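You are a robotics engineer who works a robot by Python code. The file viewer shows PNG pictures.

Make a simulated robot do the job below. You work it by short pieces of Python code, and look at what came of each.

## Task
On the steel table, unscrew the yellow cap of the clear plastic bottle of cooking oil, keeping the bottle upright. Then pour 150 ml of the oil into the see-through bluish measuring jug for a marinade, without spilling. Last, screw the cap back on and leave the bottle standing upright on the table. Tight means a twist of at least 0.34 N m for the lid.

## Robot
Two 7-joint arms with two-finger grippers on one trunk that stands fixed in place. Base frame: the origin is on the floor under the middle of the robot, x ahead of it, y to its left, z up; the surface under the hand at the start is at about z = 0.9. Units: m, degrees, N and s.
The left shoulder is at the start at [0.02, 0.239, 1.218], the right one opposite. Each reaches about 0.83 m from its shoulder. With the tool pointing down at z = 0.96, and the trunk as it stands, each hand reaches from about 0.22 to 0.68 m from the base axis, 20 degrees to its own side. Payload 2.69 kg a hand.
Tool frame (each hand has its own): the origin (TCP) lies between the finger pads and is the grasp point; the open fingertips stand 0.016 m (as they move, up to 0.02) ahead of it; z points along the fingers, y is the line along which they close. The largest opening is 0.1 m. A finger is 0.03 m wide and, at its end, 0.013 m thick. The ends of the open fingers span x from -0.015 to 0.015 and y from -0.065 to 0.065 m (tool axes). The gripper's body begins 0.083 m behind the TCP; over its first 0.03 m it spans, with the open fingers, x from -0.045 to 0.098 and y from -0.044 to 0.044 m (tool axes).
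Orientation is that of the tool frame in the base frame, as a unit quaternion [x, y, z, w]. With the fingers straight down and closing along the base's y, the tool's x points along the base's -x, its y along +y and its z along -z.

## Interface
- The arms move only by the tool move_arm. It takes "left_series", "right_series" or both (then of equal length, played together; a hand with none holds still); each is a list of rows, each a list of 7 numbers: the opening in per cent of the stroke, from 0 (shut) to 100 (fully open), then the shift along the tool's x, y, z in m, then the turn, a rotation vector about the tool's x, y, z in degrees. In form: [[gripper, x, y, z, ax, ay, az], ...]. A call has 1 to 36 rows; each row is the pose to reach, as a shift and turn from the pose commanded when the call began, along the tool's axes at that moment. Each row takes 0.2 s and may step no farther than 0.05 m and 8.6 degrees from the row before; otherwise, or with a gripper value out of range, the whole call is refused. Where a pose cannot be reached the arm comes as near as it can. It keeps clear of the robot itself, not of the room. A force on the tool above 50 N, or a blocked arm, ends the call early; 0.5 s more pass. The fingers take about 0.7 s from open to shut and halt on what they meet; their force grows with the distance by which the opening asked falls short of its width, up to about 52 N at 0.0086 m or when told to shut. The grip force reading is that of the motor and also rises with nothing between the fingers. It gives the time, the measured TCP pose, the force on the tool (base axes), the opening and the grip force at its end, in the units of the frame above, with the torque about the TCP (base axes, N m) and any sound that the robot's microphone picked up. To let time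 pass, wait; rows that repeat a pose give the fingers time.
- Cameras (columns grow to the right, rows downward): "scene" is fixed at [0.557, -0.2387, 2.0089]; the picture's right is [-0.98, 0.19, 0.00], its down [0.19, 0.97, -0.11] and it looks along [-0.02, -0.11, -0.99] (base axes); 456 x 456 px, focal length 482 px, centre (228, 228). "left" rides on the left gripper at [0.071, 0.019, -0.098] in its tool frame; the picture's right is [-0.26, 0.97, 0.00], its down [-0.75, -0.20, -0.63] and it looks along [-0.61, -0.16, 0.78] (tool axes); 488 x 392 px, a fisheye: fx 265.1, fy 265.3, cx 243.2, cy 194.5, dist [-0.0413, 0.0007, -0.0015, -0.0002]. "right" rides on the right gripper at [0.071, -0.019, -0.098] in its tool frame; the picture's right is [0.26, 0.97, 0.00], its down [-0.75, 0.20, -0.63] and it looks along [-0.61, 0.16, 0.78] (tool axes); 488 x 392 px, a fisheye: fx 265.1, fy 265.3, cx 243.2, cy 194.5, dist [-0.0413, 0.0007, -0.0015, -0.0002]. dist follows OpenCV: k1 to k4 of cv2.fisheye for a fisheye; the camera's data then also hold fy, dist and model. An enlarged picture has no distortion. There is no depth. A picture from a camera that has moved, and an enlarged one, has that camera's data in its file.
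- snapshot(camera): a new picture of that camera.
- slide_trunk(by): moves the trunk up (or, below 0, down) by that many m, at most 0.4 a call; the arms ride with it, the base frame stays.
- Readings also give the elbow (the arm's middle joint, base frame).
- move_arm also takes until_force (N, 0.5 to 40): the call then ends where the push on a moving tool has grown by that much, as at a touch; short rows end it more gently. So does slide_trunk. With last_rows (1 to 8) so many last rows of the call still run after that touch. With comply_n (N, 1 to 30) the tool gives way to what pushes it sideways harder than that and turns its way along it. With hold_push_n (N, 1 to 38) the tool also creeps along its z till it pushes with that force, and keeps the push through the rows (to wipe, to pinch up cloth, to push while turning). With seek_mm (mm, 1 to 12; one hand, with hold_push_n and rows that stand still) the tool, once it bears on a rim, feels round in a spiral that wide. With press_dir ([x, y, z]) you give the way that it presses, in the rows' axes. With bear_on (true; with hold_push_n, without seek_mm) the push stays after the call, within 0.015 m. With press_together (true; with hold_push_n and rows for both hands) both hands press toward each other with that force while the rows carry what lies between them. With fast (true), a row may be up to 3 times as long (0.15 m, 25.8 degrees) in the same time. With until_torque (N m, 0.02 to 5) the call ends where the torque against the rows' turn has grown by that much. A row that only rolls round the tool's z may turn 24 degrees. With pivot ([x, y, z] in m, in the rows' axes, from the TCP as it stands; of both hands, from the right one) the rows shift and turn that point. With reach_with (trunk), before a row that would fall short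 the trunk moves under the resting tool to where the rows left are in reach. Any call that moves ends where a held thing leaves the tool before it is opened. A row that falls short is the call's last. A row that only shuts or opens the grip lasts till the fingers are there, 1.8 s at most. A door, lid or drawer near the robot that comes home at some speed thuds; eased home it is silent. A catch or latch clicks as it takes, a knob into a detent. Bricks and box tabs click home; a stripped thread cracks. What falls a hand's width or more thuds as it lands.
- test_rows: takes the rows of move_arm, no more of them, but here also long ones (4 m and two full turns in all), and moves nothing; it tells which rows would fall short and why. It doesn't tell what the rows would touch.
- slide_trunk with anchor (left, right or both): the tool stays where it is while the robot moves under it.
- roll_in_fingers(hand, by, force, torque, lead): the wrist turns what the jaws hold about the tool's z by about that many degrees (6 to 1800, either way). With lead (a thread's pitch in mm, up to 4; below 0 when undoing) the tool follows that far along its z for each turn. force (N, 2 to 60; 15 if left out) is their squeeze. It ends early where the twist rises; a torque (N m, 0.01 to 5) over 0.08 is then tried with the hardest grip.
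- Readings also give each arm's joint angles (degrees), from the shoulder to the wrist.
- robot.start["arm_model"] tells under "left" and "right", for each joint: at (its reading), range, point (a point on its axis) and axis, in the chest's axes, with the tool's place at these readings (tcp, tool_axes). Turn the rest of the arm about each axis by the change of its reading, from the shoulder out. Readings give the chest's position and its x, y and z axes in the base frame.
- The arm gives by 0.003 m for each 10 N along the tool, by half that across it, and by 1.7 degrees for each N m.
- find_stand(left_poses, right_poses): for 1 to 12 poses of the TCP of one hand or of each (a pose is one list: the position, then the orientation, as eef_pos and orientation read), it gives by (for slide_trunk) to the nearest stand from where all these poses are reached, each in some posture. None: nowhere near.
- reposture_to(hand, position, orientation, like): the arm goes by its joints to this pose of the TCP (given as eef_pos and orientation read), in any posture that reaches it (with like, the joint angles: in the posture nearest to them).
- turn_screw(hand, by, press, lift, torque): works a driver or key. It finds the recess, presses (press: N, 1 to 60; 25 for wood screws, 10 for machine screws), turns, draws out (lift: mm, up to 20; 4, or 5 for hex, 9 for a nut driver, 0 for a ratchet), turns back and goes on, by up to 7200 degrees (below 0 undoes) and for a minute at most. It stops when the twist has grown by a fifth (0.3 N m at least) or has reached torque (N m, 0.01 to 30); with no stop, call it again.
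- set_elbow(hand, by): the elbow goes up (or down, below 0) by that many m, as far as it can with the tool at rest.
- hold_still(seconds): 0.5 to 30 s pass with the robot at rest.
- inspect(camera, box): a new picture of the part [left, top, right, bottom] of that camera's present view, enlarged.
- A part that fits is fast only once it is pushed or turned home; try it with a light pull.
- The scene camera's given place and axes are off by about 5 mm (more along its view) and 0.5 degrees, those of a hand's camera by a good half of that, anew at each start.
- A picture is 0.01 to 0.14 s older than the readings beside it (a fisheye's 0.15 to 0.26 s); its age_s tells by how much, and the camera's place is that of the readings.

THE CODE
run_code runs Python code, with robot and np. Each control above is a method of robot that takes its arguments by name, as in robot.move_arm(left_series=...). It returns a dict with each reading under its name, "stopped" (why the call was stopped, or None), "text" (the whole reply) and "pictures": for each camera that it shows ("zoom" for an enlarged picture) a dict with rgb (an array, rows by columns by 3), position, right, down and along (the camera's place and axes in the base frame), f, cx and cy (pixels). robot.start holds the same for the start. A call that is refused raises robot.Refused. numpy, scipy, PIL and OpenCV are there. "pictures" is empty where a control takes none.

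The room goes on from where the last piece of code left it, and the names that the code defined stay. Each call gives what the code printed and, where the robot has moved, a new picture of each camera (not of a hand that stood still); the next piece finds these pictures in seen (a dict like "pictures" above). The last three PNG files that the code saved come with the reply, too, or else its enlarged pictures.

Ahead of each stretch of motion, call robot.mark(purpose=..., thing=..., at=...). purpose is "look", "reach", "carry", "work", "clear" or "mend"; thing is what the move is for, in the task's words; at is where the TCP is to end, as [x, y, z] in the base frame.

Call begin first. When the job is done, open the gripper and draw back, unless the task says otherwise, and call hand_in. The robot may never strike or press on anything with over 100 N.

Request:
begin()

```text
The code runs in /workdir/runs/start0.
time: 0.0
left_eef_pos: [0.4308, 0.0169, 1.2821]
left_orientation: [-0.001, 1.0, 0.001, 0.001]
left_ft_force: [-0.3, -0.4, -0.1]
left_torque: [0.0, 0.01, 0.0]
left_grip_width: 0.1001
left_grasp_force: 0.0
left_joint angles: [157.1, -4.4, 37.5, 76.6, -11.2, -82.0, 37.9]
left_elbow: [0.1654, 0.1948, 1.5044]
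right_eef_pos: [0.3386, -0.3699, 1.3704]
right_orientation: [-0.001, 1.0, -0.001, -0.013]
right_ft_force: [0.3, -0.7, -0.6]
right_torque: [0.04, 0.01, 0.02]
right_grip_width: 0.1
right_grasp_force: 0.0
right_joint angles: [171.9, 49.2, 41.9, 88.2, -45.6, -115.1, 27.0]
right_elbow: [0.0746, -0.4696, 1.439]
trunk travel left (down, up): [-0.445, 0.245]
chest position: [0.0199, 0.0002, 1.2171]
chest axes: [[0.9999, 0.0001, -0.0172], [-0.0001, 1.0, 0.0001], [0.0172, -0.0001, 0.9999]]
at 0 s; pictures: scene, right, left
```

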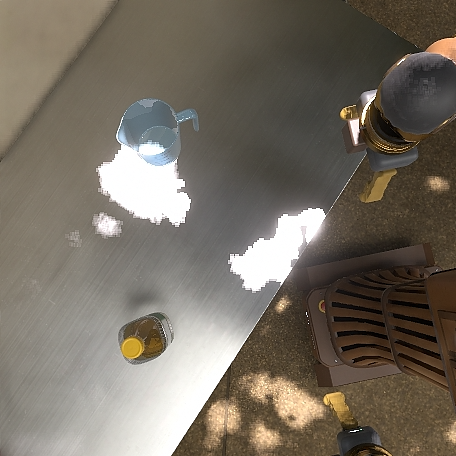

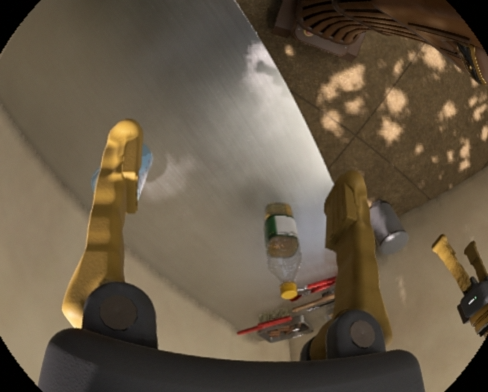

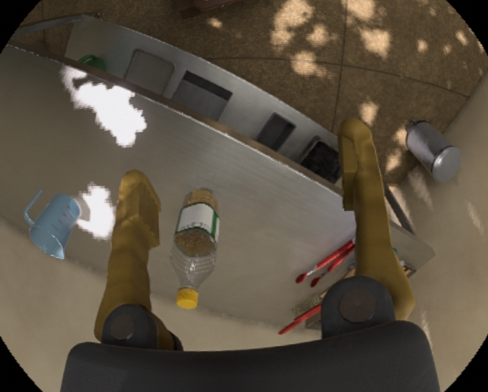

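```python
import json
from PIL import Image
print(robot.start.keys())
print(robot.start['arm_model'])
for k,v in robot.start['pictures'].items():
    print(k,{a:b for a,b in v.items() if a!='rgb'})
P0=robot.start['pictures']
z1=robot.inspect(camera='scene',box=[105,295,185,375])
z2=robot.inspect(camera='scene',box=[110,85,210,185])
print(z1['text']); print({a:b for a,b in z1['pictures']['zoom'].items() if a!='rgb'}, z1['pictures']['zoom']['rgb'].shape)
```

```text
dict_keys(['stopped', 'text', 'time', 'left_eef_pos', 'left_orientation', 'left_ft_force', 'left_torque', 'left_grip_width', 'left_grasp_force', 'left_joint angles', 'left_elbow', 'right_eef_pos', 'right_orientation', 'right_ft_force', 'right_torque', 'right_grip_width', 'right_grasp_force', 'right_joint angles', 'right_elbow', 'trunk travel left (down, up)', 'chest position', 'chest axes', 'pictures', 'arm_model'])
{'left': {'at': [157.11, -4.38, 37.54, 76.56, -11.22, -81.96, 37.94], 'range': [[-66.0, 170.0], [-23.0, 147.0], [-147.0, 147.0], [2.0, 144.0], [-164.0, 164.0], [-115.0, 115.0], [-172.0, 172.0]], 'point': [[-0.001, 0.1699, 0.0004], [-0.001, 0.2389, 0.0004], [0.035, 0.2315, 0.0899], [0.1402, 0.1963, 0.2886], [0.2207, 0.1404, 0.3067], [0.3796, 0.0172, 0.2835], [0.3815, 0.0173, 0.2285]], 'axis': [[0.0, -1.0, 0.0001], [-0.9278, 0.0, 0.373], [-0.372, 0.0763, -0.9251], [0.588, 0.7906, -0.1712], [-0.7851, 0.6087, 0.1145], [-0.6146, -0.7885, -0.0225], [-0.0339, -0.0021, 0.9994]], 'slides': [False, False, False, False, False, False, False], 'tcp': [0.3866, 0.0176, 0.0786], 'tool_axes': [[-0.9994, 0.0002, -0.0339], [0.0001, 1.0, 0.0021], [0.0339, 0.0021, -0.9994]]}, 'right': {'at': [171.92, 49.16, 41.94, 88.24, -45.63, -115.06, 27.04], 'range': [[-66.0, 170.0], [-23.0, 147.0], [-147.0, 147.0], [2.0, 144.0], [-164.0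, 164.0], [-115.0, 115.0], [-172.0, 172.0]], 'point': [[-0.001, -0.1697, 0.0004], [-0.001, -0.2387, 0.0004], [0.0068, -0.3119, 0.0632], [0.0487, -0.4697, 0.2218], [0.1268, -0.4531, 0.2815], [0.2893, -0.3693, 0.3685], [0.2897, -0.3695, 0.3135]], 'axis': [[0.0, -1.0, 0.0001], [0.9924, 0.0, -0.1234], [0.0807, -0.7565, 0.6489], [-0.5938, 0.4864, 0.6409], [0.8026, 0.4137, 0.4297], [0.4554, -0.8903, 0.0065], [0.009, -0.0028, -1.0]], 'slides': [False, False, False, False, False, False, False], 'tcp': [0.2911, -0.3699, 0.1635], 'tool_axes': [[-1.0, -0.0009, -0.009], [-0.0009, 1.0, -0.0028], [0.009, -0.0028, -1.0]]}}
scene {'position': array([ 0.557 , -0.2387,  2.0089]), 'right': array([-0.9809,  0.1944,  0.    ]), 'down': array([ 0.1932,  0.9745, -0.114 ]), 'along': array([-0.0222, -0.1118, -0.9935]), 'f': 482.1, 'cx': 228.0, 'cy': 228.0, 'age_s': 0.12}
right {'position': array([ 0.2695, -0.3878,  1.4715]), 'right': array([-0.2594,  0.9657,  0.0034]), 'down': array([0.7651, 0.2034, 0.611 ]), 'along': array([ 0.5894,  0.1611, -0.7917]), 'f': 265.1, 'cx': 243.2, 'cy': 194.5, 'fy': 265.3, 'dist': array([-0.0413,  0.0007, -0.0015, -0.0002]), 'model': 'fisheye', 'age_s': 0.192}
left {'position': array([0.3595, 0.0359, 1.3812]), 'right': array([0.2574, 0.9663, 0.0011]), 'down': array([ 0.7509, -0.2007,  0.6292]), 'along': array([ 0.6082, -0.161 , -0.7773]), 'f': 265.1, 'cx': 243.2, 'cy': 194.5, 'fy': 265.3, 'dist': array([-0.0413,  0.0007, -0.0015, -0.0002]), 'model': 'fisheye', 'age_s': 0.187}
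5.70 times; it has an f, cx and cy of its own
{'position': array([ 0.557 , -0.2387,  2.0089]), 'right': array([-0.9809,  0.1944,  0.    ]), 'down': array([ 0.1932,  0.9745, -0.114 ]), 'along': array([-0.0222, -0.1118, -0.9935]), 'f': 2748.0, 'cx': 701.1, 'cy': -381.9, 'age_s': 0.12} (456, 456, 3)
at 0 s; pictures: 002_zoom.png, 003_zoom.png
```

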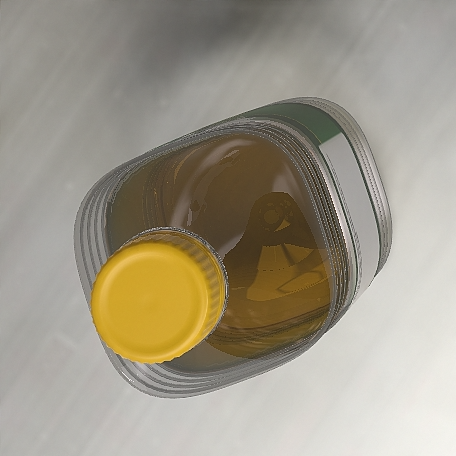

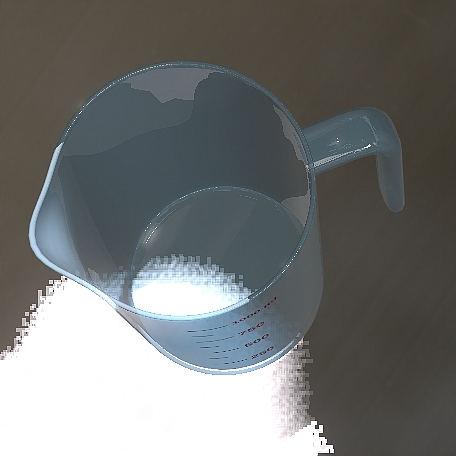

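```python
z3=robot.inspect(camera='left',box=[130,180,270,320])
z4=robot.inspect(camera='right',box=[220,190,340,310])
z5=robot.inspect(camera='left',box=[5,175,105,275])
for z in (z2,z3,z4,z5):
    print({a:b for a,b in z['pictures']['zoom'].items() if a!='rgb'}, z['pictures']['zoom']['rgb'].shape)
```

```text
{'position': array([ 0.557 , -0.2387,  2.0089]), 'right': array([-0.9809,  0.1944,  0.    ]), 'down': array([ 0.1932,  0.9745, -0.114 ]), 'along': array([-0.0222, -0.1118, -0.9935]), 'f': 2198.4, 'cx': 538.1, 'cy': 652.1, 'age_s': 0.12} (456, 456, 3)
{'position': array([0.3595, 0.0359, 1.3812]), 'right': array([0.2574, 0.9663, 0.0011]), 'down': array([ 0.7509, -0.2007,  0.6292]), 'along': array([ 0.6082, -0.161 , -0.7773]), 'f': 785.3, 'cx': 399.6, 'cy': 45.9, 'age_s': 0.187} (488, 488, 3)
{'position': array([ 0.2695, -0.3878,  1.4715]), 'right': array([-0.2594,  0.9657,  0.0034]), 'down': array([0.7651, 0.2034, 0.611 ]), 'along': array([ 0.5894,  0.1611, -0.7917]), 'f': 946.3, 'cx': 91.1, 'cy': 16.7, 'age_s': 0.192} (488, 488, 3)
{'position': array([0.3595, 0.0359, 1.3812]), 'right': array([0.2574, 0.9663, 0.0011]), 'down': array([ 0.7509, -0.2007,  0.6292]), 'along': array([ 0.6082, -0.161 , -0.7773]), 'f': 569.2, 'cx': 820.0, 'cy': 136.8, 'age_s': 0.187} (488, 488, 3)
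at 0 s; pictures: 004_zoom.png, 005_zoom.png, 006_zoom.png
```

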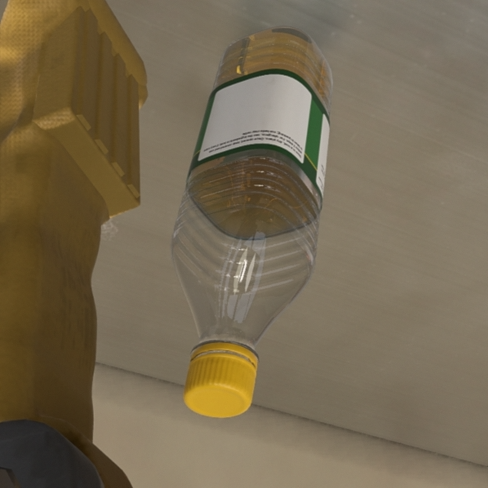

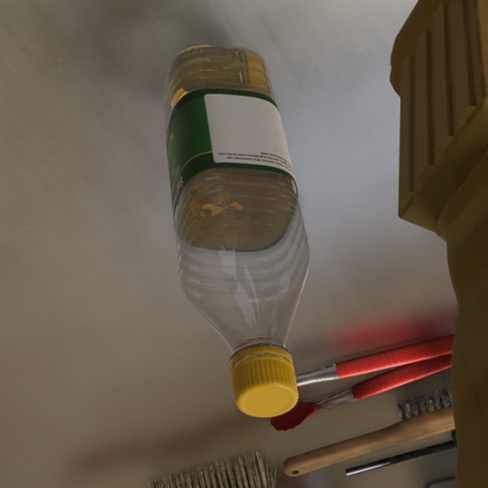

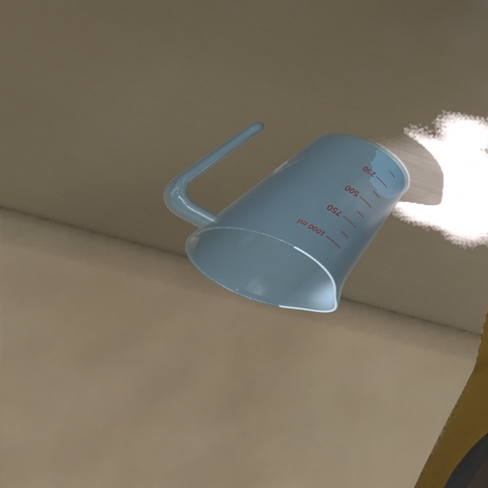

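```python
import cv2
from scipy.spatial.transform import Rotation as R
from scipy.optimize import least_squares
def ray(c,u,v):
    if c.get('model')=='fisheye':
        K=np.array([[c['f'],0,c['cx']],[0,c['fy'],c['cy']],[0,0,1.]])
        p=cv2.fisheye.undistortPoints(np.array([[[u,v]]],float),K,np.array(c['dist']))[0,0]
    else: p=np.array([(u-c['cx'])/c['f'],(v-c['cy'])/c['f']])
    d=p[0]*c['right']+p[1]*c['down']+c['along']
    return np.array(c['position']),d/np.linalg.norm(d)
def proj(c,P):
    P=np.atleast_2d(P)-c['position']
    X=np.c_[P@c['right'],P@c['down'],P@c['along']]
    if c.get('model')=='fisheye':
        r=np.hypot(X[:,0],X[:,1]); th=np.arctan2(r,X[:,2]); k=c['dist']
        td=th*(1+k[0]*th**2+k[1]*th**4+k[2]*th**6+k[3]*th**8)
        return np.c_[c['cx']+c['f']*td*X[:,0]/r,c['cy']+c['fy']*td*X[:,1]/r]
    return np.c_[c['cx']+c['f']*X[:,0]/X[:,2],c['cy']+c['f']*X[:,1]/X[:,2]]
def tri(*rays):
    A=np.zeros((3,3));b=np.zeros(3)
    for o,d in rays:
        M=np.eye(3)-np.outer(d,d);A+=M;b+=M@o
    p=np.linalg.solve(A,b)
    return p,[np.linalg.norm(np.cross(p-o,d)) for o,d in rays]
def onz(c,u,v,z):
    o,d=ray(c,u,v);return o+d*(z-o[2])/d[2]
Z=lambda z:z['pictures']['zoom']
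np.set_printoptions(precision=4,suppress=True)
cap,e=tri(ray(Z(z1),150,302),ray(Z(z3),217,400),ray(Z(z4),267,400));print(cap,e)
print(tri(ray(Z(z3),217,400),ray(Z(z4),267,400)))
print('cap dia',119/2748*((cap-Z(z1)['position'])@Z(z1)['along']),67/785.3*((cap-Z(z3)['position'])@Z(z3)['along']))
print('spout',tri(ray(Z(z2),31,245),ray(Z(z5),335,310)))
print('handle tip',tri(ray(Z(z2),397,208),ray(Z(z5),262,125)))
print('1000 mark',tri(ray(Z(z2),230,327),ray(Z(z5),326,237)))
print('250 mark',tri(ray(Z(z2),249,361),ray(Z(z5),378,177)))
print(robot.start['text'])
z6=robot.inspect(camera='right',box=[80,125,170,215])
z7=robot.inspect(camera='left',box=[260,210,420,370])
```

```text
[ 0.7347 -0.1619  1.1748] [np.float64(0.004376578193010954), np.float64(0.003523247199851547), np.float64(0.004832674512621619)]
(array([ 0.7262, -0.1606,  1.1784]), [np.float64(0.0011977627606751058), np.float64(0.001197762760675511)])
cap dia 0.035341806420556045 0.035872369358364034
spout (array([ 0.7236, -0.5768,  1.0367]), [np.float64(0.001962875101730404), np.float64(0.0019628751017306224)])
handle tip (array([ 0.557 , -0.5979,  0.9261]), [np.float64(0.002096165839649948), np.float64(0.00209616583964975)])
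1000 mark (array([ 0.6432, -0.5273,  1.0172]), [np.float64(0.0021241221803802645), np.float64(0.0021241221803805707)])
250 mark (array([ 0.6452, -0.5335,  0.929 ]), [np.float64(0.0016515038778809647), np.float64(0.0016515038778808931)])
time: 0.0
left_eef_pos: [0.4308, 0.0169, 1.2821]
left_orientation: [-0.001, 1.0, 0.001, 0.001]
left_ft_force: [-0.3, -0.4, -0.1]
left_torque: [0.0, 0.01, 0.0]
left_grip_width: 0.1001
left_grasp_force: 0.0
left_joint angles: [157.1, -4.4, 37.5, 76.6, -11.2, -82.0, 37.9]
left_elbow: [0.1654, 0.1948, 1.5044]
right_eef_pos: [0.3386, -0.3699, 1.3704]
right_orientation: [-0.001, 1.0, -0.001, -0.013]
right_ft_force: [0.3, -0.7, -0.6]
right_torque: [0.04, 0.01, 0.02]
right_grip_width: 0.1
right_grasp_force: 0.0
right_joint angles: [171.9, 49.2, 41.9, 88.2, -45.6, -115.1, 27.0]
right_elbow: [0.0746, -0.4696, 1.439]
trunk travel left (down, up): [-0.445, 0.245]
chest position: [0.0199, 0.0002, 1.2171]
chest axes: [[0.9999, 0.0001, -0.0172], [-0.0001, 1.0, 0.0001], [0.0172, -0.0001, 0.9999]]
at 0 s; pictures: 007_zoom.png, 008_zoom.png
```

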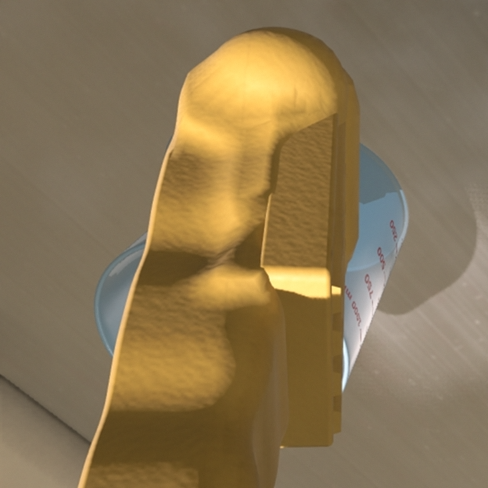

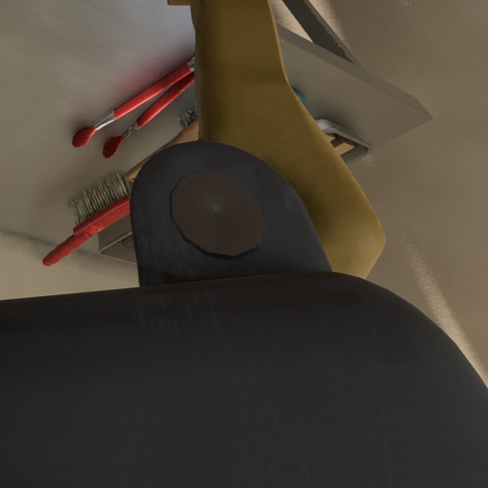

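```python
S=P0['scene']
for uv in [(172,456),(230,366),(325,218),(363,160),(418,47),(348,2),(120,2),(2,160)]:
    print(uv,onz(S,*uv,0.9))
print(tri(ray(Z(z3),197,160),ray(Z(z4),215,162)))
print(tri(ray(Z(z3),216,92),ray(Z(z4),205,95)))
def up(img,name,k=2,box=None,gamma=1.0):
    im=Image.fromarray((255*(np.asarray(img)/255.)**gamma).astype(np.uint8))
    if box: im=im.crop(box)
    im.resize((int(im.width*k),int(im.height*k)),Image.BICUBIC).save(name)
up(Z(z1)['rgb'],'a.png');up(Z(z3)['rgb'],'b.png',gamma=.7);up(Z(z4)['rgb'],'c.png',gamma=.7)
```

```text
(172, 456) [0.7509 0.107  0.9   ]
(230, 366) [ 0.5884 -0.0572  0.9   ]
(325, 218) [ 0.3069 -0.3426  0.9   ]
(363, 160) [ 0.1893 -0.4597  0.9   ]
(418, 47) [-0.0044 -0.7065  0.9   ]
(348, 2) [ 0.136  -0.8524  0.9   ]
(120, 2) [ 0.6832 -0.9608  0.9   ]
(2, 160) [ 1.0226 -0.6249  0.9   ]
(array([ 0.6913, -0.1876,  1.0329]), [np.float64(0.0010045114113724869), np.float64(0.0010045114113723282)])
(array([ 0.6919, -0.1875,  0.9667]), [np.float64(0.0008329712120789168), np.float64(0.000832971212079149)])
at 0 s; pictures: a.png, b.png, c.png
```

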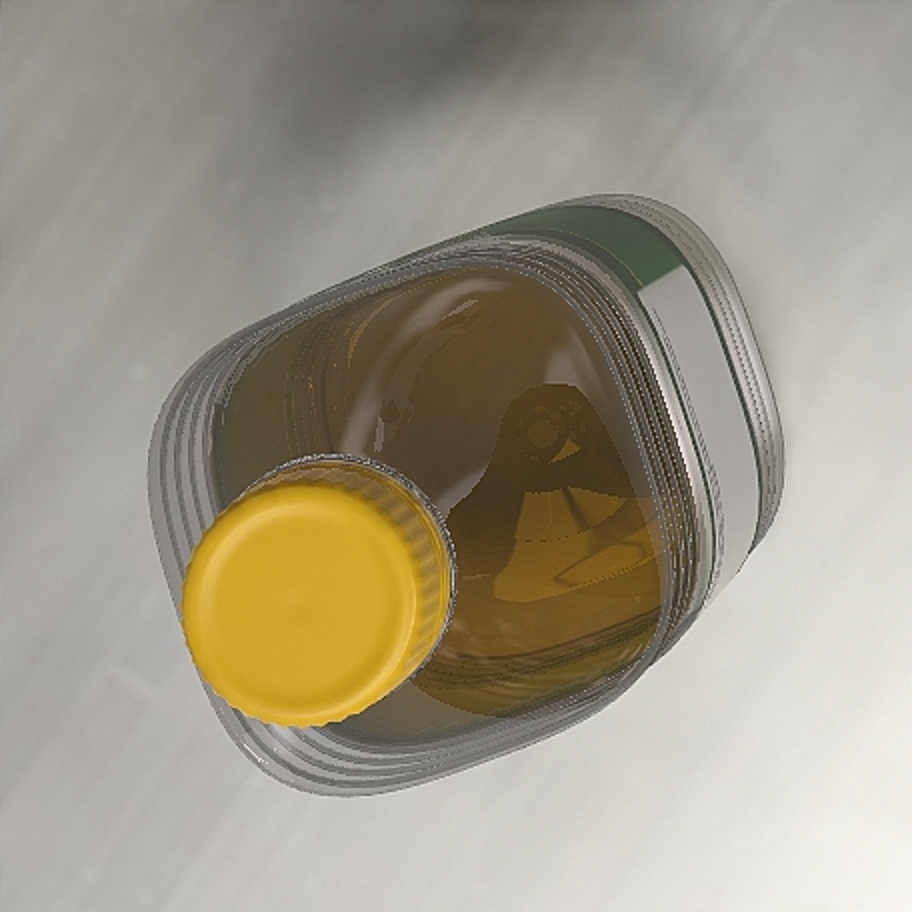

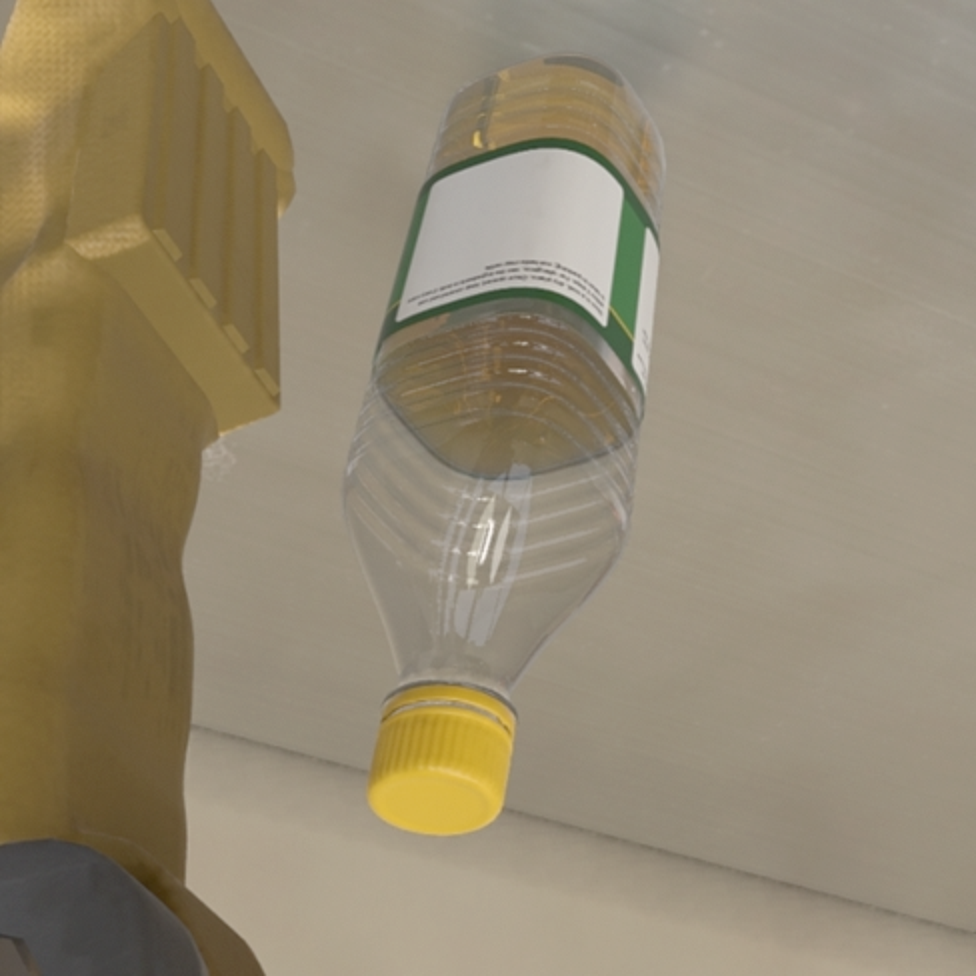

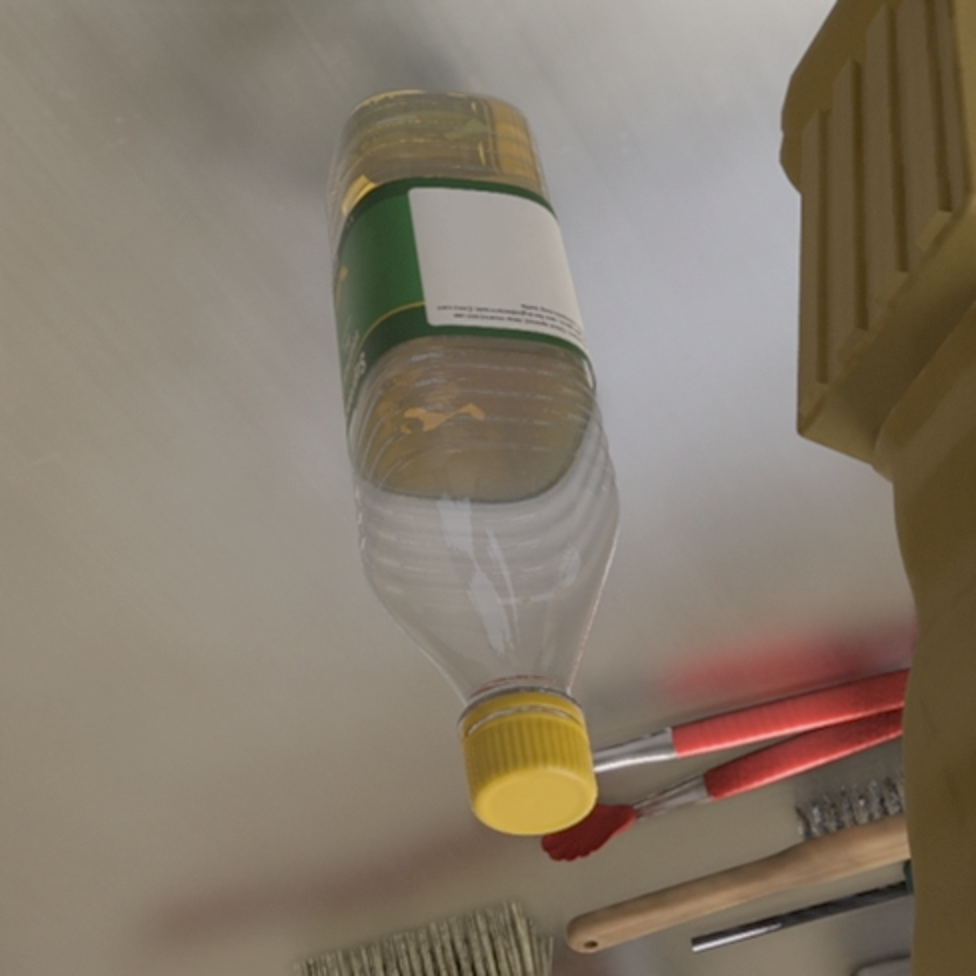

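```python
def sup(cx,cy,z,a,n,yaw,N=720,b=None):
    t=np.linspace(0,2*np.pi,N);b=b or a
    r=1/((np.abs(np.cos(t))/a)**n+(np.abs(np.sin(t))/b)**n)**(1/n)
    return np.c_[cx+r*np.cos(t+yaw),cy+r*np.sin(t+yaw),np.full(N,z)]
def cdist(c,curve,pts,k=2,off=(0,0)):
    q=proj(c,curve)+np.array(off);out=[]
    A=q[:-1];B=q[1:];D=B-A
    for p in np.array(pts,float)/k:
        t=np.clip(((p-A)*D).sum(1)/((D*D).sum(1)+1e-12),0,1);d=np.linalg.norm(A+t[:,None]*D-p,axis=1);i=d.argmin()
        s=np.sign(D[i,0]*(p-A[i])[1]-D[i,1]*(p-A[i])[0]);out.append(s*d[i])
    return np.array(out)
LT=[(377,352),(400,330),(450,311),(500,299),(540,299),(575,315),(610,348),(635,380)]
LB=[(424,185),(450,166),(500,148),(550,139),(590,148),(620,175),(650,213)]
RT=[(350,405),(365,370),(390,346),(420,336),(470,336),(530,341),(575,350),(592,370)]
RB=[(340,230),(360,198),(390,181),(430,177),(480,180),(530,190),(552,208)]
LO=[(380,395),(420,440),(460,473),(500,480),(550,472),(600,456),(630,435)]
RO=[(360,475),(400,495),(450,501),(500,502),(545,490),(575,455),(592,405)]
SO=[(215,430),(243,365),(300,325),(400,285),(480,265),(550,285),(600,340),(640,440),(660,540),(658,620),(620,675),(520,720),(400,745)]
def res(p):
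    cx,cy,a,n,yaw,zt,zb,zo,ou,ov=p
    return np.r_[cdist(Z(z3),sup(cx,cy,zt,a,n,yaw),LT),cdist(Z(z3),sup(cx,cy,zb,a,n,yaw),LB),cdist(Z(z4),sup(cx,cy,zt,a,n,yaw),RT),cdist(Z(z4),sup(cx,cy,zb,a,n,yaw),RB),
     cdist(Z(z3),sup(cx,cy,zo,a-.001,n,yaw),LO),cdist(Z(z4),sup(cx,cy,zo,a-.001,n,yaw),RO),cdist(Z(z1),sup(cx,cy,zo,a-.001,n,yaw),SO,off=(ou,ov))]
f=least_squares(res,[.727,-.16,.037,4,.15,1.037,.963,1.035,0,0],x_scale=[.01,.01,.01,1,.1,.01,.01,.01,10,10]);print(f.x,np.degrees(f.x[4]),np.std(f.fun))
bx,by,ba,bn,byaw=f.x[:5]
def overlay(c,curves,name,k=2,gamma=.7,off=(0,0)):
    im=cv2.resize((255*(c['rgb']/255.)**gamma).astype(np.uint8),None,fx=k,fy=k,interpolation=cv2.INTER_CUBIC)
    for cv in curves:
        q=(proj(c,cv)+np.array(off))*k
        cv2.polylines(im,[np.round(q*8).astype(np.int32)],False,(255,0,255),1,cv2.LINE_AA,3)
    Image.fromarray(im).save(name)
cur=[sup(bx,by,z,ba,bn,byaw) for z in (.9,.963,1.037,1.09)]+[sup(bx,by,z,.0175,2,0) for z in (1.178,1.158)]
overlay(Z(z3),cur,'a.png');overlay(Z(z4),cur,'b.png');overlay(Z(z1),cur,'c.png',off=f.x[8:])
```

```text
[  0.7272  -0.1612   0.0389   3.0429   0.1174   1.0356   0.9582   1.0433
 -43.0621   3.1145] 6.726576643323683 1.6993375501604047
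at 0 s; pictures: a.png, b.png, c.png
```

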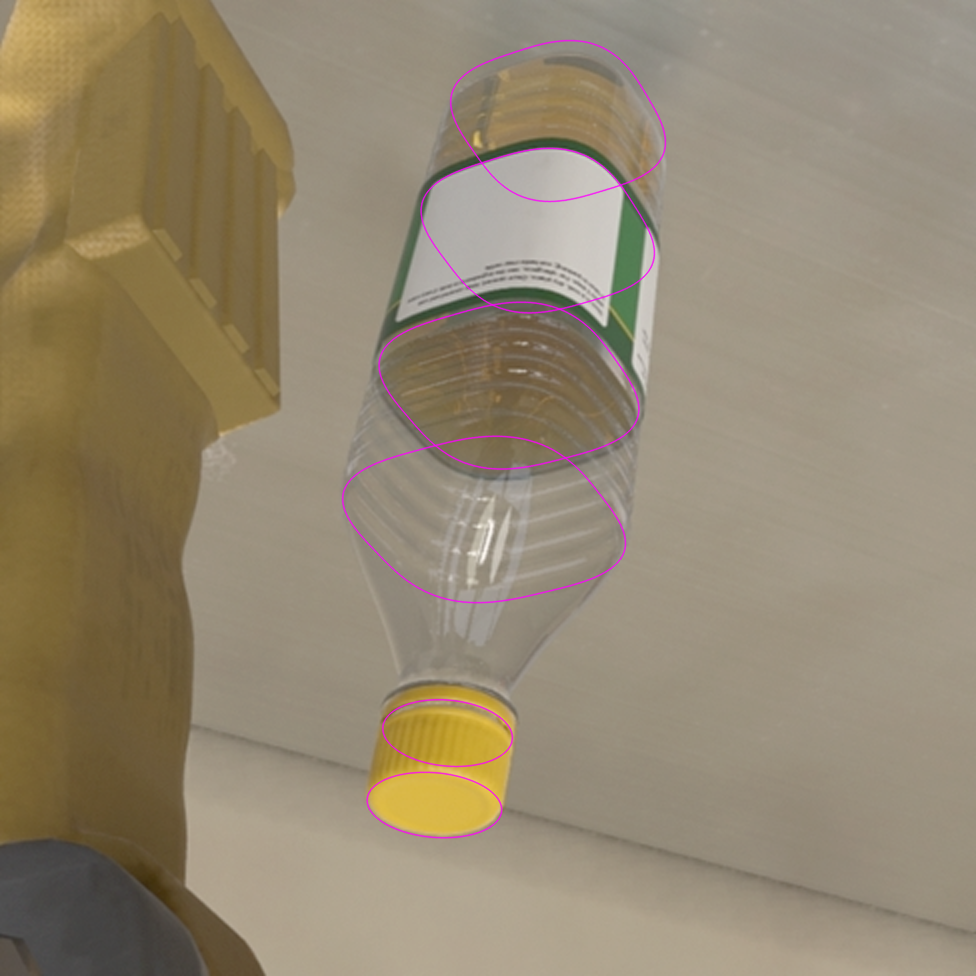

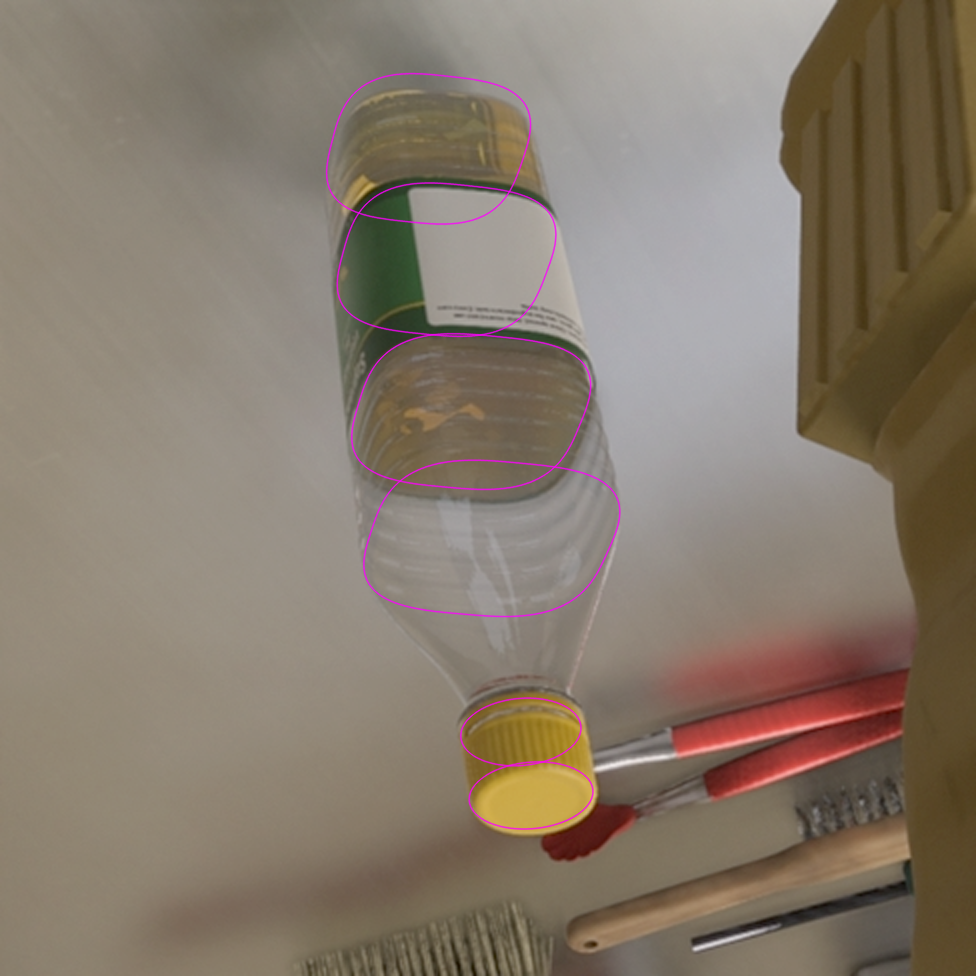

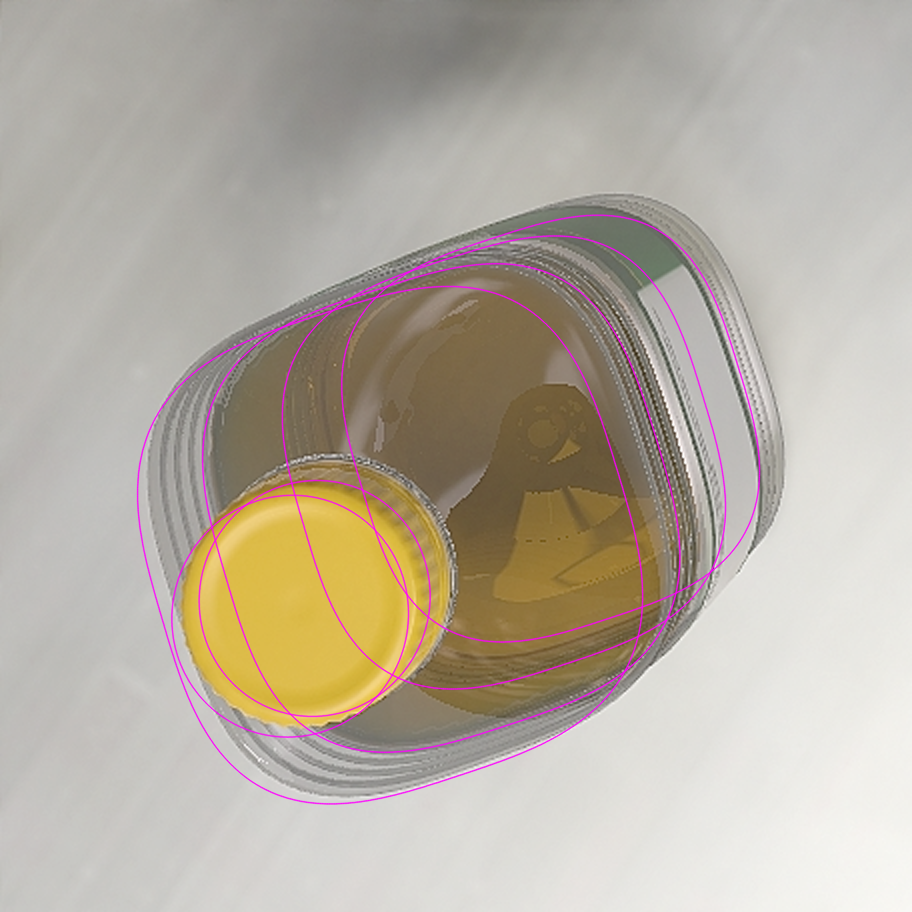

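```python
AM=robot.start['arm_model']
st=dict(robot.start)
def fk(hand,q,s=None):
    s=s or st;m=AM[hand];Rm=np.eye(3);t=np.zeros(3);pts=[]
    for i in range(7):
        p=np.array(m['point'][i]);a=np.array(m['axis'][i]);a=a/np.linalg.norm(a)
        pts.append(Rm@p+t)
        Ri=R.from_rotvec(a*np.radians(q[i]-m['at'][i])).as_matrix()
        t=Rm@(p-Ri@p)+t;Rm=Rm@Ri
    C=np.array(s['chest axes']).T;c=np.array(s['chest position'])
    return C@(Rm@np.array(m['tcp'])+t)+c, C@Rm@np.array(m['tool_axes']).T, np.array(pts)@C.T+c
for h in ('left','right'):
    p,Rm,pts=fk(h,st[h+'_joint angles']);print(p,st[h+'_eef_pos'],R.from_matrix(Rm).as_quat(),pts[3])
def ik(hand,p,Rm,q0,w=2e-5,s=None):
    rg=np.array(AM[hand]['range']);q0=np.clip(np.array(q0,float),rg[:,0]+.01,rg[:,1]-.01)
    def r(q):
        a,b,_=fk(hand,q,s);return np.r_[a-p,.2*R.from_matrix(b@Rm.T).as_rotvec(),w*(q-q0)]
    f=least_squares(r,q0,bounds=(rg[:,0],rg[:,1]));return f.x,np.linalg.norm(f.fun[:6])
def side(az,roll=0,pitch=0):
    # tool z horizontal at azimuth az (pitched down by pitch); roll 0: camera below
    B=np.array([[0,0,1],[0,1,0],[-1,0,0.]])
    return R.from_euler('z',az,degrees=True).as_matrix()@R.from_euler('y',pitch,degrees=True).as_matrix()@B@R.from_euler('z',roll,degrees=True).as_matrix()
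def down(az):
    return R.from_euler('z',az,degrees=True).as_matrix()@np.diag([-1,1,-1.])
def pose(h,s=None):
    s=s or st;return np.array(s[h+'_eef_pos']),R.from_quat(s[h+'_orientation']).as_matrix()
def rel(p0,R0,p,Rm,g):
    return [float(g)]+list(map(float,R0.T@(p-p0)))+list(map(float,R.from_matrix(R0.T@Rm).as_rotvec(degrees=True)))
def PL(p,Rm): return list(map(float,p))+list(map(float,R.from_matrix(Rm).as_quat()))
pr,Rr=pose('right');pl,Rl=pose('left')
for roll in (0,179,-179):
    t=robot.test_rows(right_series=[rel(pr,Rr,np.array([.55,-.22,1.15]),side(7,roll*.5),100),rel(pr,Rr,np.array([.62,-.174,1.03]),side(7,roll),100),rel(pr,Rr,np.array([.727,-.161,1.02]),side(7,roll),100)])
    print(roll,t['text'])
for xy in [(.727,-.161),(.49,-.23),(.47,-.2),(.44,-.15)]:
    print(xy,robot.find_stand(left_poses=[PL([*xy,1.175],down(-40))])['text'])
```

```text
[0.4076 0.0181 1.2887] [0.4308, 0.0169, 1.2821] [0.0002 1.     0.0017 0.0076] [0.1651 0.1964 1.5032]
[ 0.3138 -0.37    1.3753] [0.3386, -0.3699, 1.3704] [-0.0005  1.     -0.0008 -0.0048] [ 0.0725 -0.4697  1.4378]
0 right hand would fall short: row 1, 2, 3 (row 1: joint 5 at its end (1 is at the shoulder); short by 0.05 m and 13.0 degrees; another posture of the arm reaches the last pose; with reach_with the robot looks for a place from which the rows are in reach)
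179 right hand would fall short: row 1, 2, 3 (row 1: joint 5 at its end (1 is at the shoulder); short by 0.045 m and 15.0 degrees; another posture of the arm reaches the last pose; with reach_with the robot looks for a place from which the rows are in reach)
-179 right hand would fall short: row 1, 2, 3 (row 1: joint 5 at its end (1 is at the shoulder); short by 0.054 m and 20.0 degrees; another posture of the arm reaches the last pose; with reach_with the robot looks for a place from which the rows are in reach)
(0.727, -0.161) by: None
(0.49, -0.23) by: None
(0.47, -0.2) by: None
(0.44, -0.15) by: None
at 0 s; pictures: scene
```

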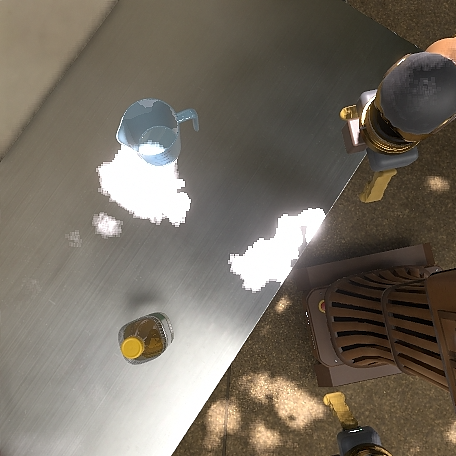

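```python
_fk=fk
def fk(hand,q,s=None):
    p,Rm,pts=_fk(hand,q,s);E=R.from_euler('y',.0172).as_matrix()
    return E@p,E@Rm,pts@E.T
rng=np.random.default_rng(0)
def sols(hand,p,Rm,N=30):
    rg=np.array(AM[hand]['range']);out=[]
    for i in range(N):
        q,e=ik(hand,np.array(p),Rm,rng.uniform(rg[:,0],rg[:,1]),w=1e-6)
        if e<1e-3: out.append(np.r_[q,fk(hand,q)[2][3]*100])
    out=np.array(out)
    return out[np.argsort(out[:,2])].round(0) if len(out) else out
print(sols('right',[.727,-.161,1.02],side(7,0)))
print(sols('left',[.44,-.10,1.2],down(-30),15))
```

```text
[[ 102.  -23.  -23.   76.   11.   60.   22.   34.  -12.  125.]
 [ 105.   -1.    8.   76.   -4.   62.   -5.   36.  -23.  127.]
 [ 104.    4.   15.   76.   -8.   61.  -12.   36.  -25.  126.]
 [ 101.   11.   26.   76.  -13.   59.  -21.   36.  -29.  125.]
 [  95.   20.   43.   76.  160.  -56.  145.   35.  -33.  122.]
 [  95.   20.   43.   76.  159.  -56.  145.   35.  -33.  122.]
 [  88.   26.   57.   76.  155.  -52.  135.   34.  -36.  118.]
 [  87.   26.   58.   76.  -26.   52.  -46.   34.  -36.  118.]
 [  87.   26.   59.   76.  -26.   52.  -46.   34.  -36.  118.]
 [  87.   26.   59.   76.  -26.   52.  -47.   34.  -36.  118.]
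 [  84.   27.   63.   76.  -27.   51.  -49.   33.  -36.  117.]
 [  79.   29.   73.   76.  -30.   48.  -56.   33.  -37.  115.]
 [  71.   31.   86.   76.  -33.   44.  -65.   31.  -38.  112.]
 [  53.   27.  117.   76.  -36.   34.  -87.   28.  -36.  104.]
 [  46.   23.  131.   76.  145.  -29.   79.   27.  -34.  101.]
 [  45.   22.  133.   76.  -35.   29. -102.   27.  -34.  101.]
 [  39.   16.  146.   76.  -30.   24. -120.   25.  -31.   98.]
 [  39.   15.  147.   76.  -29.   23. -121.   25.  -31.   98.]]
[[ 139.  -14.   53.   64.  -25.  -80.   25.   26.   14.  143.]
 [ 127.   -8.   74.   64.  131.   89. -143.   30.   16.  139.]
 [ 113.   -7.   95.   64.  -71. -101.   44.   33.   17.  134.]
 [ 110.   -7.  100.   64.  104.  105. -135.   34.   17.  132.]]
at 0 s; pictures: none, as the robot has not moved
```

```python
qg,e=ik('right',np.array([.727,-.161,1.04]),side(7),[87,26,58,76,-26,52,-46]);print(qg,e)
ppre=np.array([.727,-.161,1.045])-.125*side(7)[:,2]
qp,e=ik('right',ppre,side(7),qg);print(ppre,qp,e)
q0=np.array(st['right_joint angles'])
for t in np.linspace(0,1,11):
    p,Rm,pts=fk('right',q0+(qp-q0)*t);print(round(t,1),p,Rm[:,2],pts[3])
q=qg
for p,Rm in [([.6,-.11,1.06],side(18)),([.50,-.05,1.06],side(30)),([.6,-.25,1.08],side(5)),([.68,-.44,1.08],side(-15,30)),([.69,-.44,1.08],side(-17,88))]:
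    q,e=ik('right',np.array(p),Rm,q);print(q.round(0),e,fk('right',q)[2][3])
for p in ([.5,-.05,1.2],[.5,-.05,1.27],[.48,-.04,1.27]):
    print(ik('left',np.array(p),down(0),st['left_joint angles']), robot.test_rows(left_series=[rel(pl,Rl,np.array(p),down(0),100)])['text'])
z8=robot.inspect(camera='left',box=[22,188,92,262])
up(Z(z2)['rgb'],'a.png',gamma=.7);up(Z(z8)['rgb'],'b.png',gamma=.7)
```

```text
[ 89.6198  27.0788  58.3722  78.5738 -23.5687  51.7281 -47.8254] 1.1836144345274873e-06
[ 0.6029 -0.1762  1.045 ] [ 92.6715  40.9815  54.9722 111.0438 -25.3609  69.9436 -55.7521] 5.3631349586916205e-06
0.0 [ 0.3374 -0.37    1.3697] [-0.0268 -0.0016 -0.9997] [ 0.0972 -0.4697  1.4363]
0.1 [ 0.4049 -0.3199  1.3278] [ 0.0972  0.1507 -0.9839] [ 0.1276 -0.4661  1.43  ]
0.2 [ 0.4619 -0.2676  1.289 ] [ 0.2055  0.3156 -0.9265] [ 0.1572 -0.4624  1.4193]
0.3 [ 0.5088 -0.2173  1.2548] [ 0.3039  0.4719 -0.8277] [ 0.1855 -0.4588  1.4045]
0.4 [ 0.5468 -0.1736  1.2251] [ 0.4007  0.5985 -0.6939] [ 0.2118 -0.455   1.3855]
0.5 [ 0.5773 -0.1402  1.1987] [ 0.5034  0.6766 -0.5375] [ 0.2356 -0.4512  1.3629]
0.6 [ 0.601  -0.1201  1.1735] [ 0.6154  0.6928 -0.3762] [ 0.2564 -0.4474  1.3368]
0.7 [ 0.6175 -0.1146  1.1469] [ 0.7332  0.6404 -0.2291] [ 0.2735 -0.4435  1.3076]
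0.8 [ 0.6251 -0.1236  1.1169] [ 0.8463  0.5208 -0.1125] [ 0.2867 -0.4396  1.276 ]
0.9 [ 0.6212 -0.1451  1.0826] [ 0.9388  0.3428 -0.0361] [ 0.2955 -0.4357  1.2425]
1.0 [ 0.6029 -0.1762  1.045 ] [0.9926 0.1219 0.    ] [ 0.2996 -0.4317  1.2077]
[ 94.  37.  56. 110. -27.  63. -55.] 4.629152875531553e-06 [ 0.3136 -0.4114  1.2165]
[ 93.  36.  54. 126. -33.  68. -59.] 2.0373079665175048e-06 [ 0.3141 -0.4106  1.2112]
[ 99.  53.  53. 115. -26.  62. -56.] 2.746064543487052e-06 [ 0.2516 -0.4831  1.2297]
[ 93.  58.  63.  88. -22.  51. -26.] 8.307022881640435e-06 [ 0.2354 -0.4965  1.2093]
[ 82.  57.  79.  86. -21.  50.  23.] 1.0774863757262508e-05 [ 0.2355 -0.4937  1.179 ]
(array([138.6083, -16.5313,  35.0331,  56.1714, -12.577 , -80.5348,
        38.6053]), np.float64(8.365437237146251e-06)) every row is in reach
(array([138.4261, -18.1766,  35.756 ,  41.0161, -12.0883, -94.5686,
        36.9792]), np.float64(2.1981114819781977e-05)) every row is in reach
(array([144.3719, -14.8394,  36.8782,  52.9414, -11.1559, -89.3354,
        38.1127]), np.float64(1.0624950577159642e-05)) every row is in reach
at 0 s; pictures: scene, a.png, b.png
```

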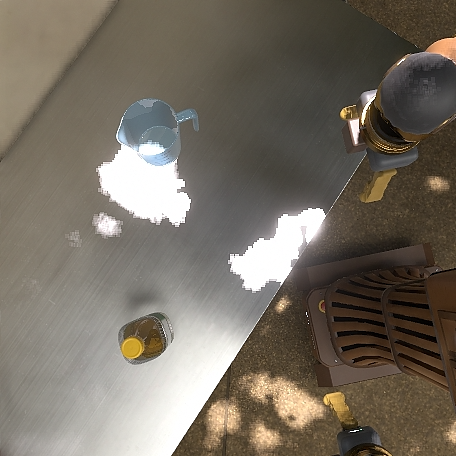

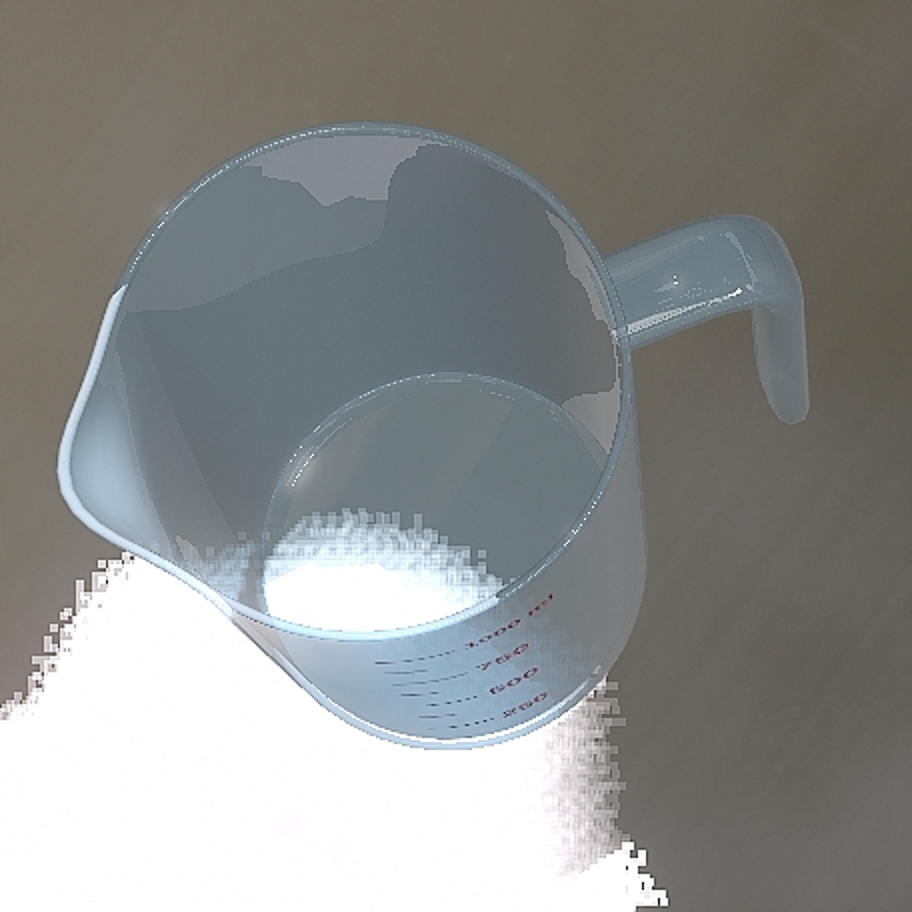

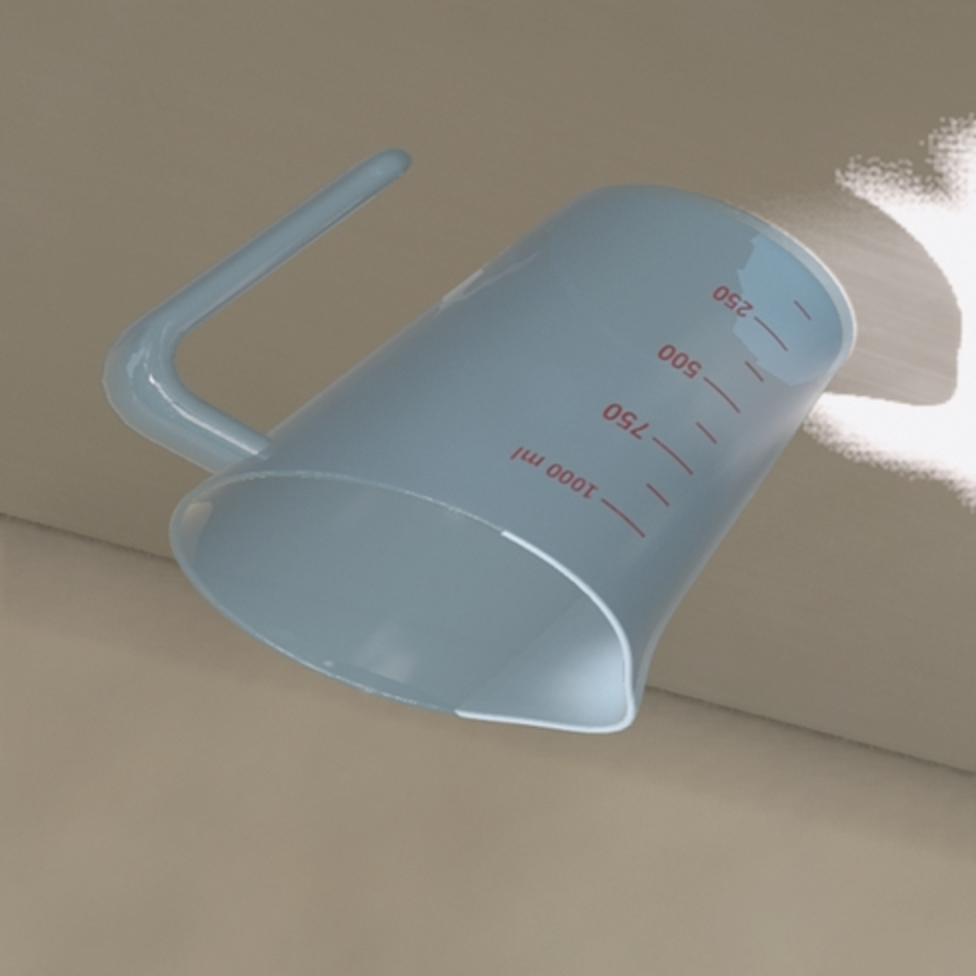

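```python
SR=[(120,285),(160,210),(230,155),(300,128),(370,122),(450,138),(520,172),(580,230),(620,305),(635,390),(622,470),(580,540),(500,605),(420,635),(340,640),(270,626)]
SB=[(270,665),(320,712),(390,743),(460,750),(530,733),(600,686),(640,615),(647,560)]
SBi=[(262,560),(285,470),(340,405),(420,373),(500,378),(570,412)]
LR=[(170,535),(185,497),(230,474),(300,469),(380,481),(450,503),(520,536),(585,580),(185,578),(240,626),(320,671),(400,700)]
LBo=[(575,200),(620,184),(680,190),(750,211),(810,250),(845,290),(857,330),(848,358)]
def res(p):
    cx,cy,zr,rr,zb,rb,ou,ov=p
    return np.r_[cdist(Z(z2),sup(cx,cy,zr,rr,2,0),SR,off=(ou,ov)),cdist(Z(z2),sup(cx,cy,zb,rb,2,0),SB,off=(ou,ov)),cdist(Z(z8),sup(cx,cy,zr,rr,2,0),LR),cdist(Z(z8),sup(cx,cy,zb,rb,2,0),LBo),(zb-.902)*1000]
f=least_squares(res,[.645,-.585,1.04,.06,.9,.05,0,0],x_scale=[.01]*6+[10,10]);print(f.x,np.std(f.fun));JUG=f.x
ppre=np.array([.727,-.161,1.045])-.15*side(7)[:,2]
qp,e=ik('right',ppre,side(7),qg);print(ppre,qp,e)
for t in np.linspace(0.3,1,8):
    p,Rm,pts=fk('right',q0+(qp-q0)*t);print(round(t,1),p,p+Rm@[0,-.065,.016],p+Rm@[0,.065,.016],p+Rm@[.11,0,-.1])
for i in range(4):
    s=robot.snapshot(camera='scene');print(list(s.keys()),s['text'])
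```

```text
[  0.6443  -0.5786   1.0445   0.0608   0.902    0.0518 -20.8127  -9.4758] 1.330121852658841
[ 0.5781 -0.1793  1.045 ] [ 92.5482  43.2671  54.1851 116.3358 -26.5542  73.177  -57.1365] 6.035063991742476e-06
0.3 [ 0.5049 -0.2154  1.2483] [ 0.5435 -0.2602  1.217 ] [ 0.4759 -0.1553  1.2531] [ 0.3869 -0.3012  1.2769]
0.4 [ 0.54   -0.171   1.2175] [ 0.5865 -0.2088  1.1877] [ 0.506  -0.1139  1.2253] [ 0.4259 -0.2663  1.2135]
0.5 [ 0.5672 -0.1374  1.191 ] [ 0.6189 -0.1713  1.1652] [ 0.5313 -0.0816  1.1997] [ 0.4573 -0.2311  1.1555]
0.6 [ 0.5875 -0.1175  1.1663] [ 0.6413 -0.1517  1.146 ] [ 0.5532 -0.0607  1.1749] [ 0.4813 -0.2005  1.1036]
0.7 [ 0.6008 -0.1127  1.1409] [ 0.6532 -0.1516  1.1261] [ 0.5716 -0.053   1.1487] [ 0.4974 -0.1791  1.0571]
0.8 [ 0.6054 -0.1229  1.1125] [ 0.6525 -0.1695  1.1027] [ 0.5853 -0.0594  1.1189] [ 0.5043 -0.1701  1.0142]
0.9 [ 0.5988 -0.1462  1.0802] [ 0.6362 -0.2015  1.0751] [ 0.5914 -0.0798  1.0843] [ 0.4992 -0.1747  0.9735]
1.0 [ 0.5781 -0.1793  1.045 ] [ 0.6019 -0.2418  1.045 ] [ 0.5861 -0.1128  1.045 ] [ 0.4789 -0.1915  0.935 ]
['stopped', 'text', 'taken', 'pictures'] taken
['stopped', 'text', 'taken', 'pictures'] taken
['stopped', 'text', 'taken', 'pictures'] taken
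['stopped', 'text', 'taken', 'pictures'] taken
at 0 s; pictures: none, as the robot has not moved
```

```python
def upd(r,show=True):
    st.update({k:v for k,v in r.items() if k!='pictures'})
    if show: print(r['text'])
    return r
robot.mark(purpose='reach',thing='bottle of cooking oil',at=[.727,-.161,1.04])
r=upd(robot.reposture_to(hand='right',position=list(map(float,ppre)),orientation=PL(ppre,side(7))[3:],like=list(map(float,qp))))
```

```text
time: 5.0
left_eef_pos: [0.4306, 0.0176, 1.2814]
left_orientation: [-0.001, 1.0, 0.001, 0.0]
left_ft_force: [-0.2, 0.5, 0.5]
left_torque: [-0.01, 0.01, 0.03]
left_grip_width: 0.1001
left_grasp_force: 0.1
left_joint angles: [157.2, -4.4, 37.5, 76.7, -11.2, -82.0, 37.9]
left_elbow: [0.1654, 0.1948, 1.5044]
right_eef_pos: [0.5785, -0.1788, 1.0445]
right_orientation: [-0.042, 0.708, 0.044, 0.704]
right_ft_force: [0.3, 0.3, -0.4]
right_torque: [-0.03, 0.0, 0.01]
right_grip_width: 0.1
right_grasp_force: 0.0
right_joint angles: [96.0, 41.2, 49.8, 116.7, -25.0, 74.9, -54.1]
right_elbow: [0.2802, -0.4353, 1.2237]
trunk travel left (down, up): [-0.445, 0.245]
chest position: [0.0197, 0.0002, 1.2167]
chest axes: [[0.9999, 0.0001, -0.0172], [-0.0001, 1.0, 0.0], [0.0172, 0.0, 0.9999]]
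at 5 s; pictures: scene, right
```

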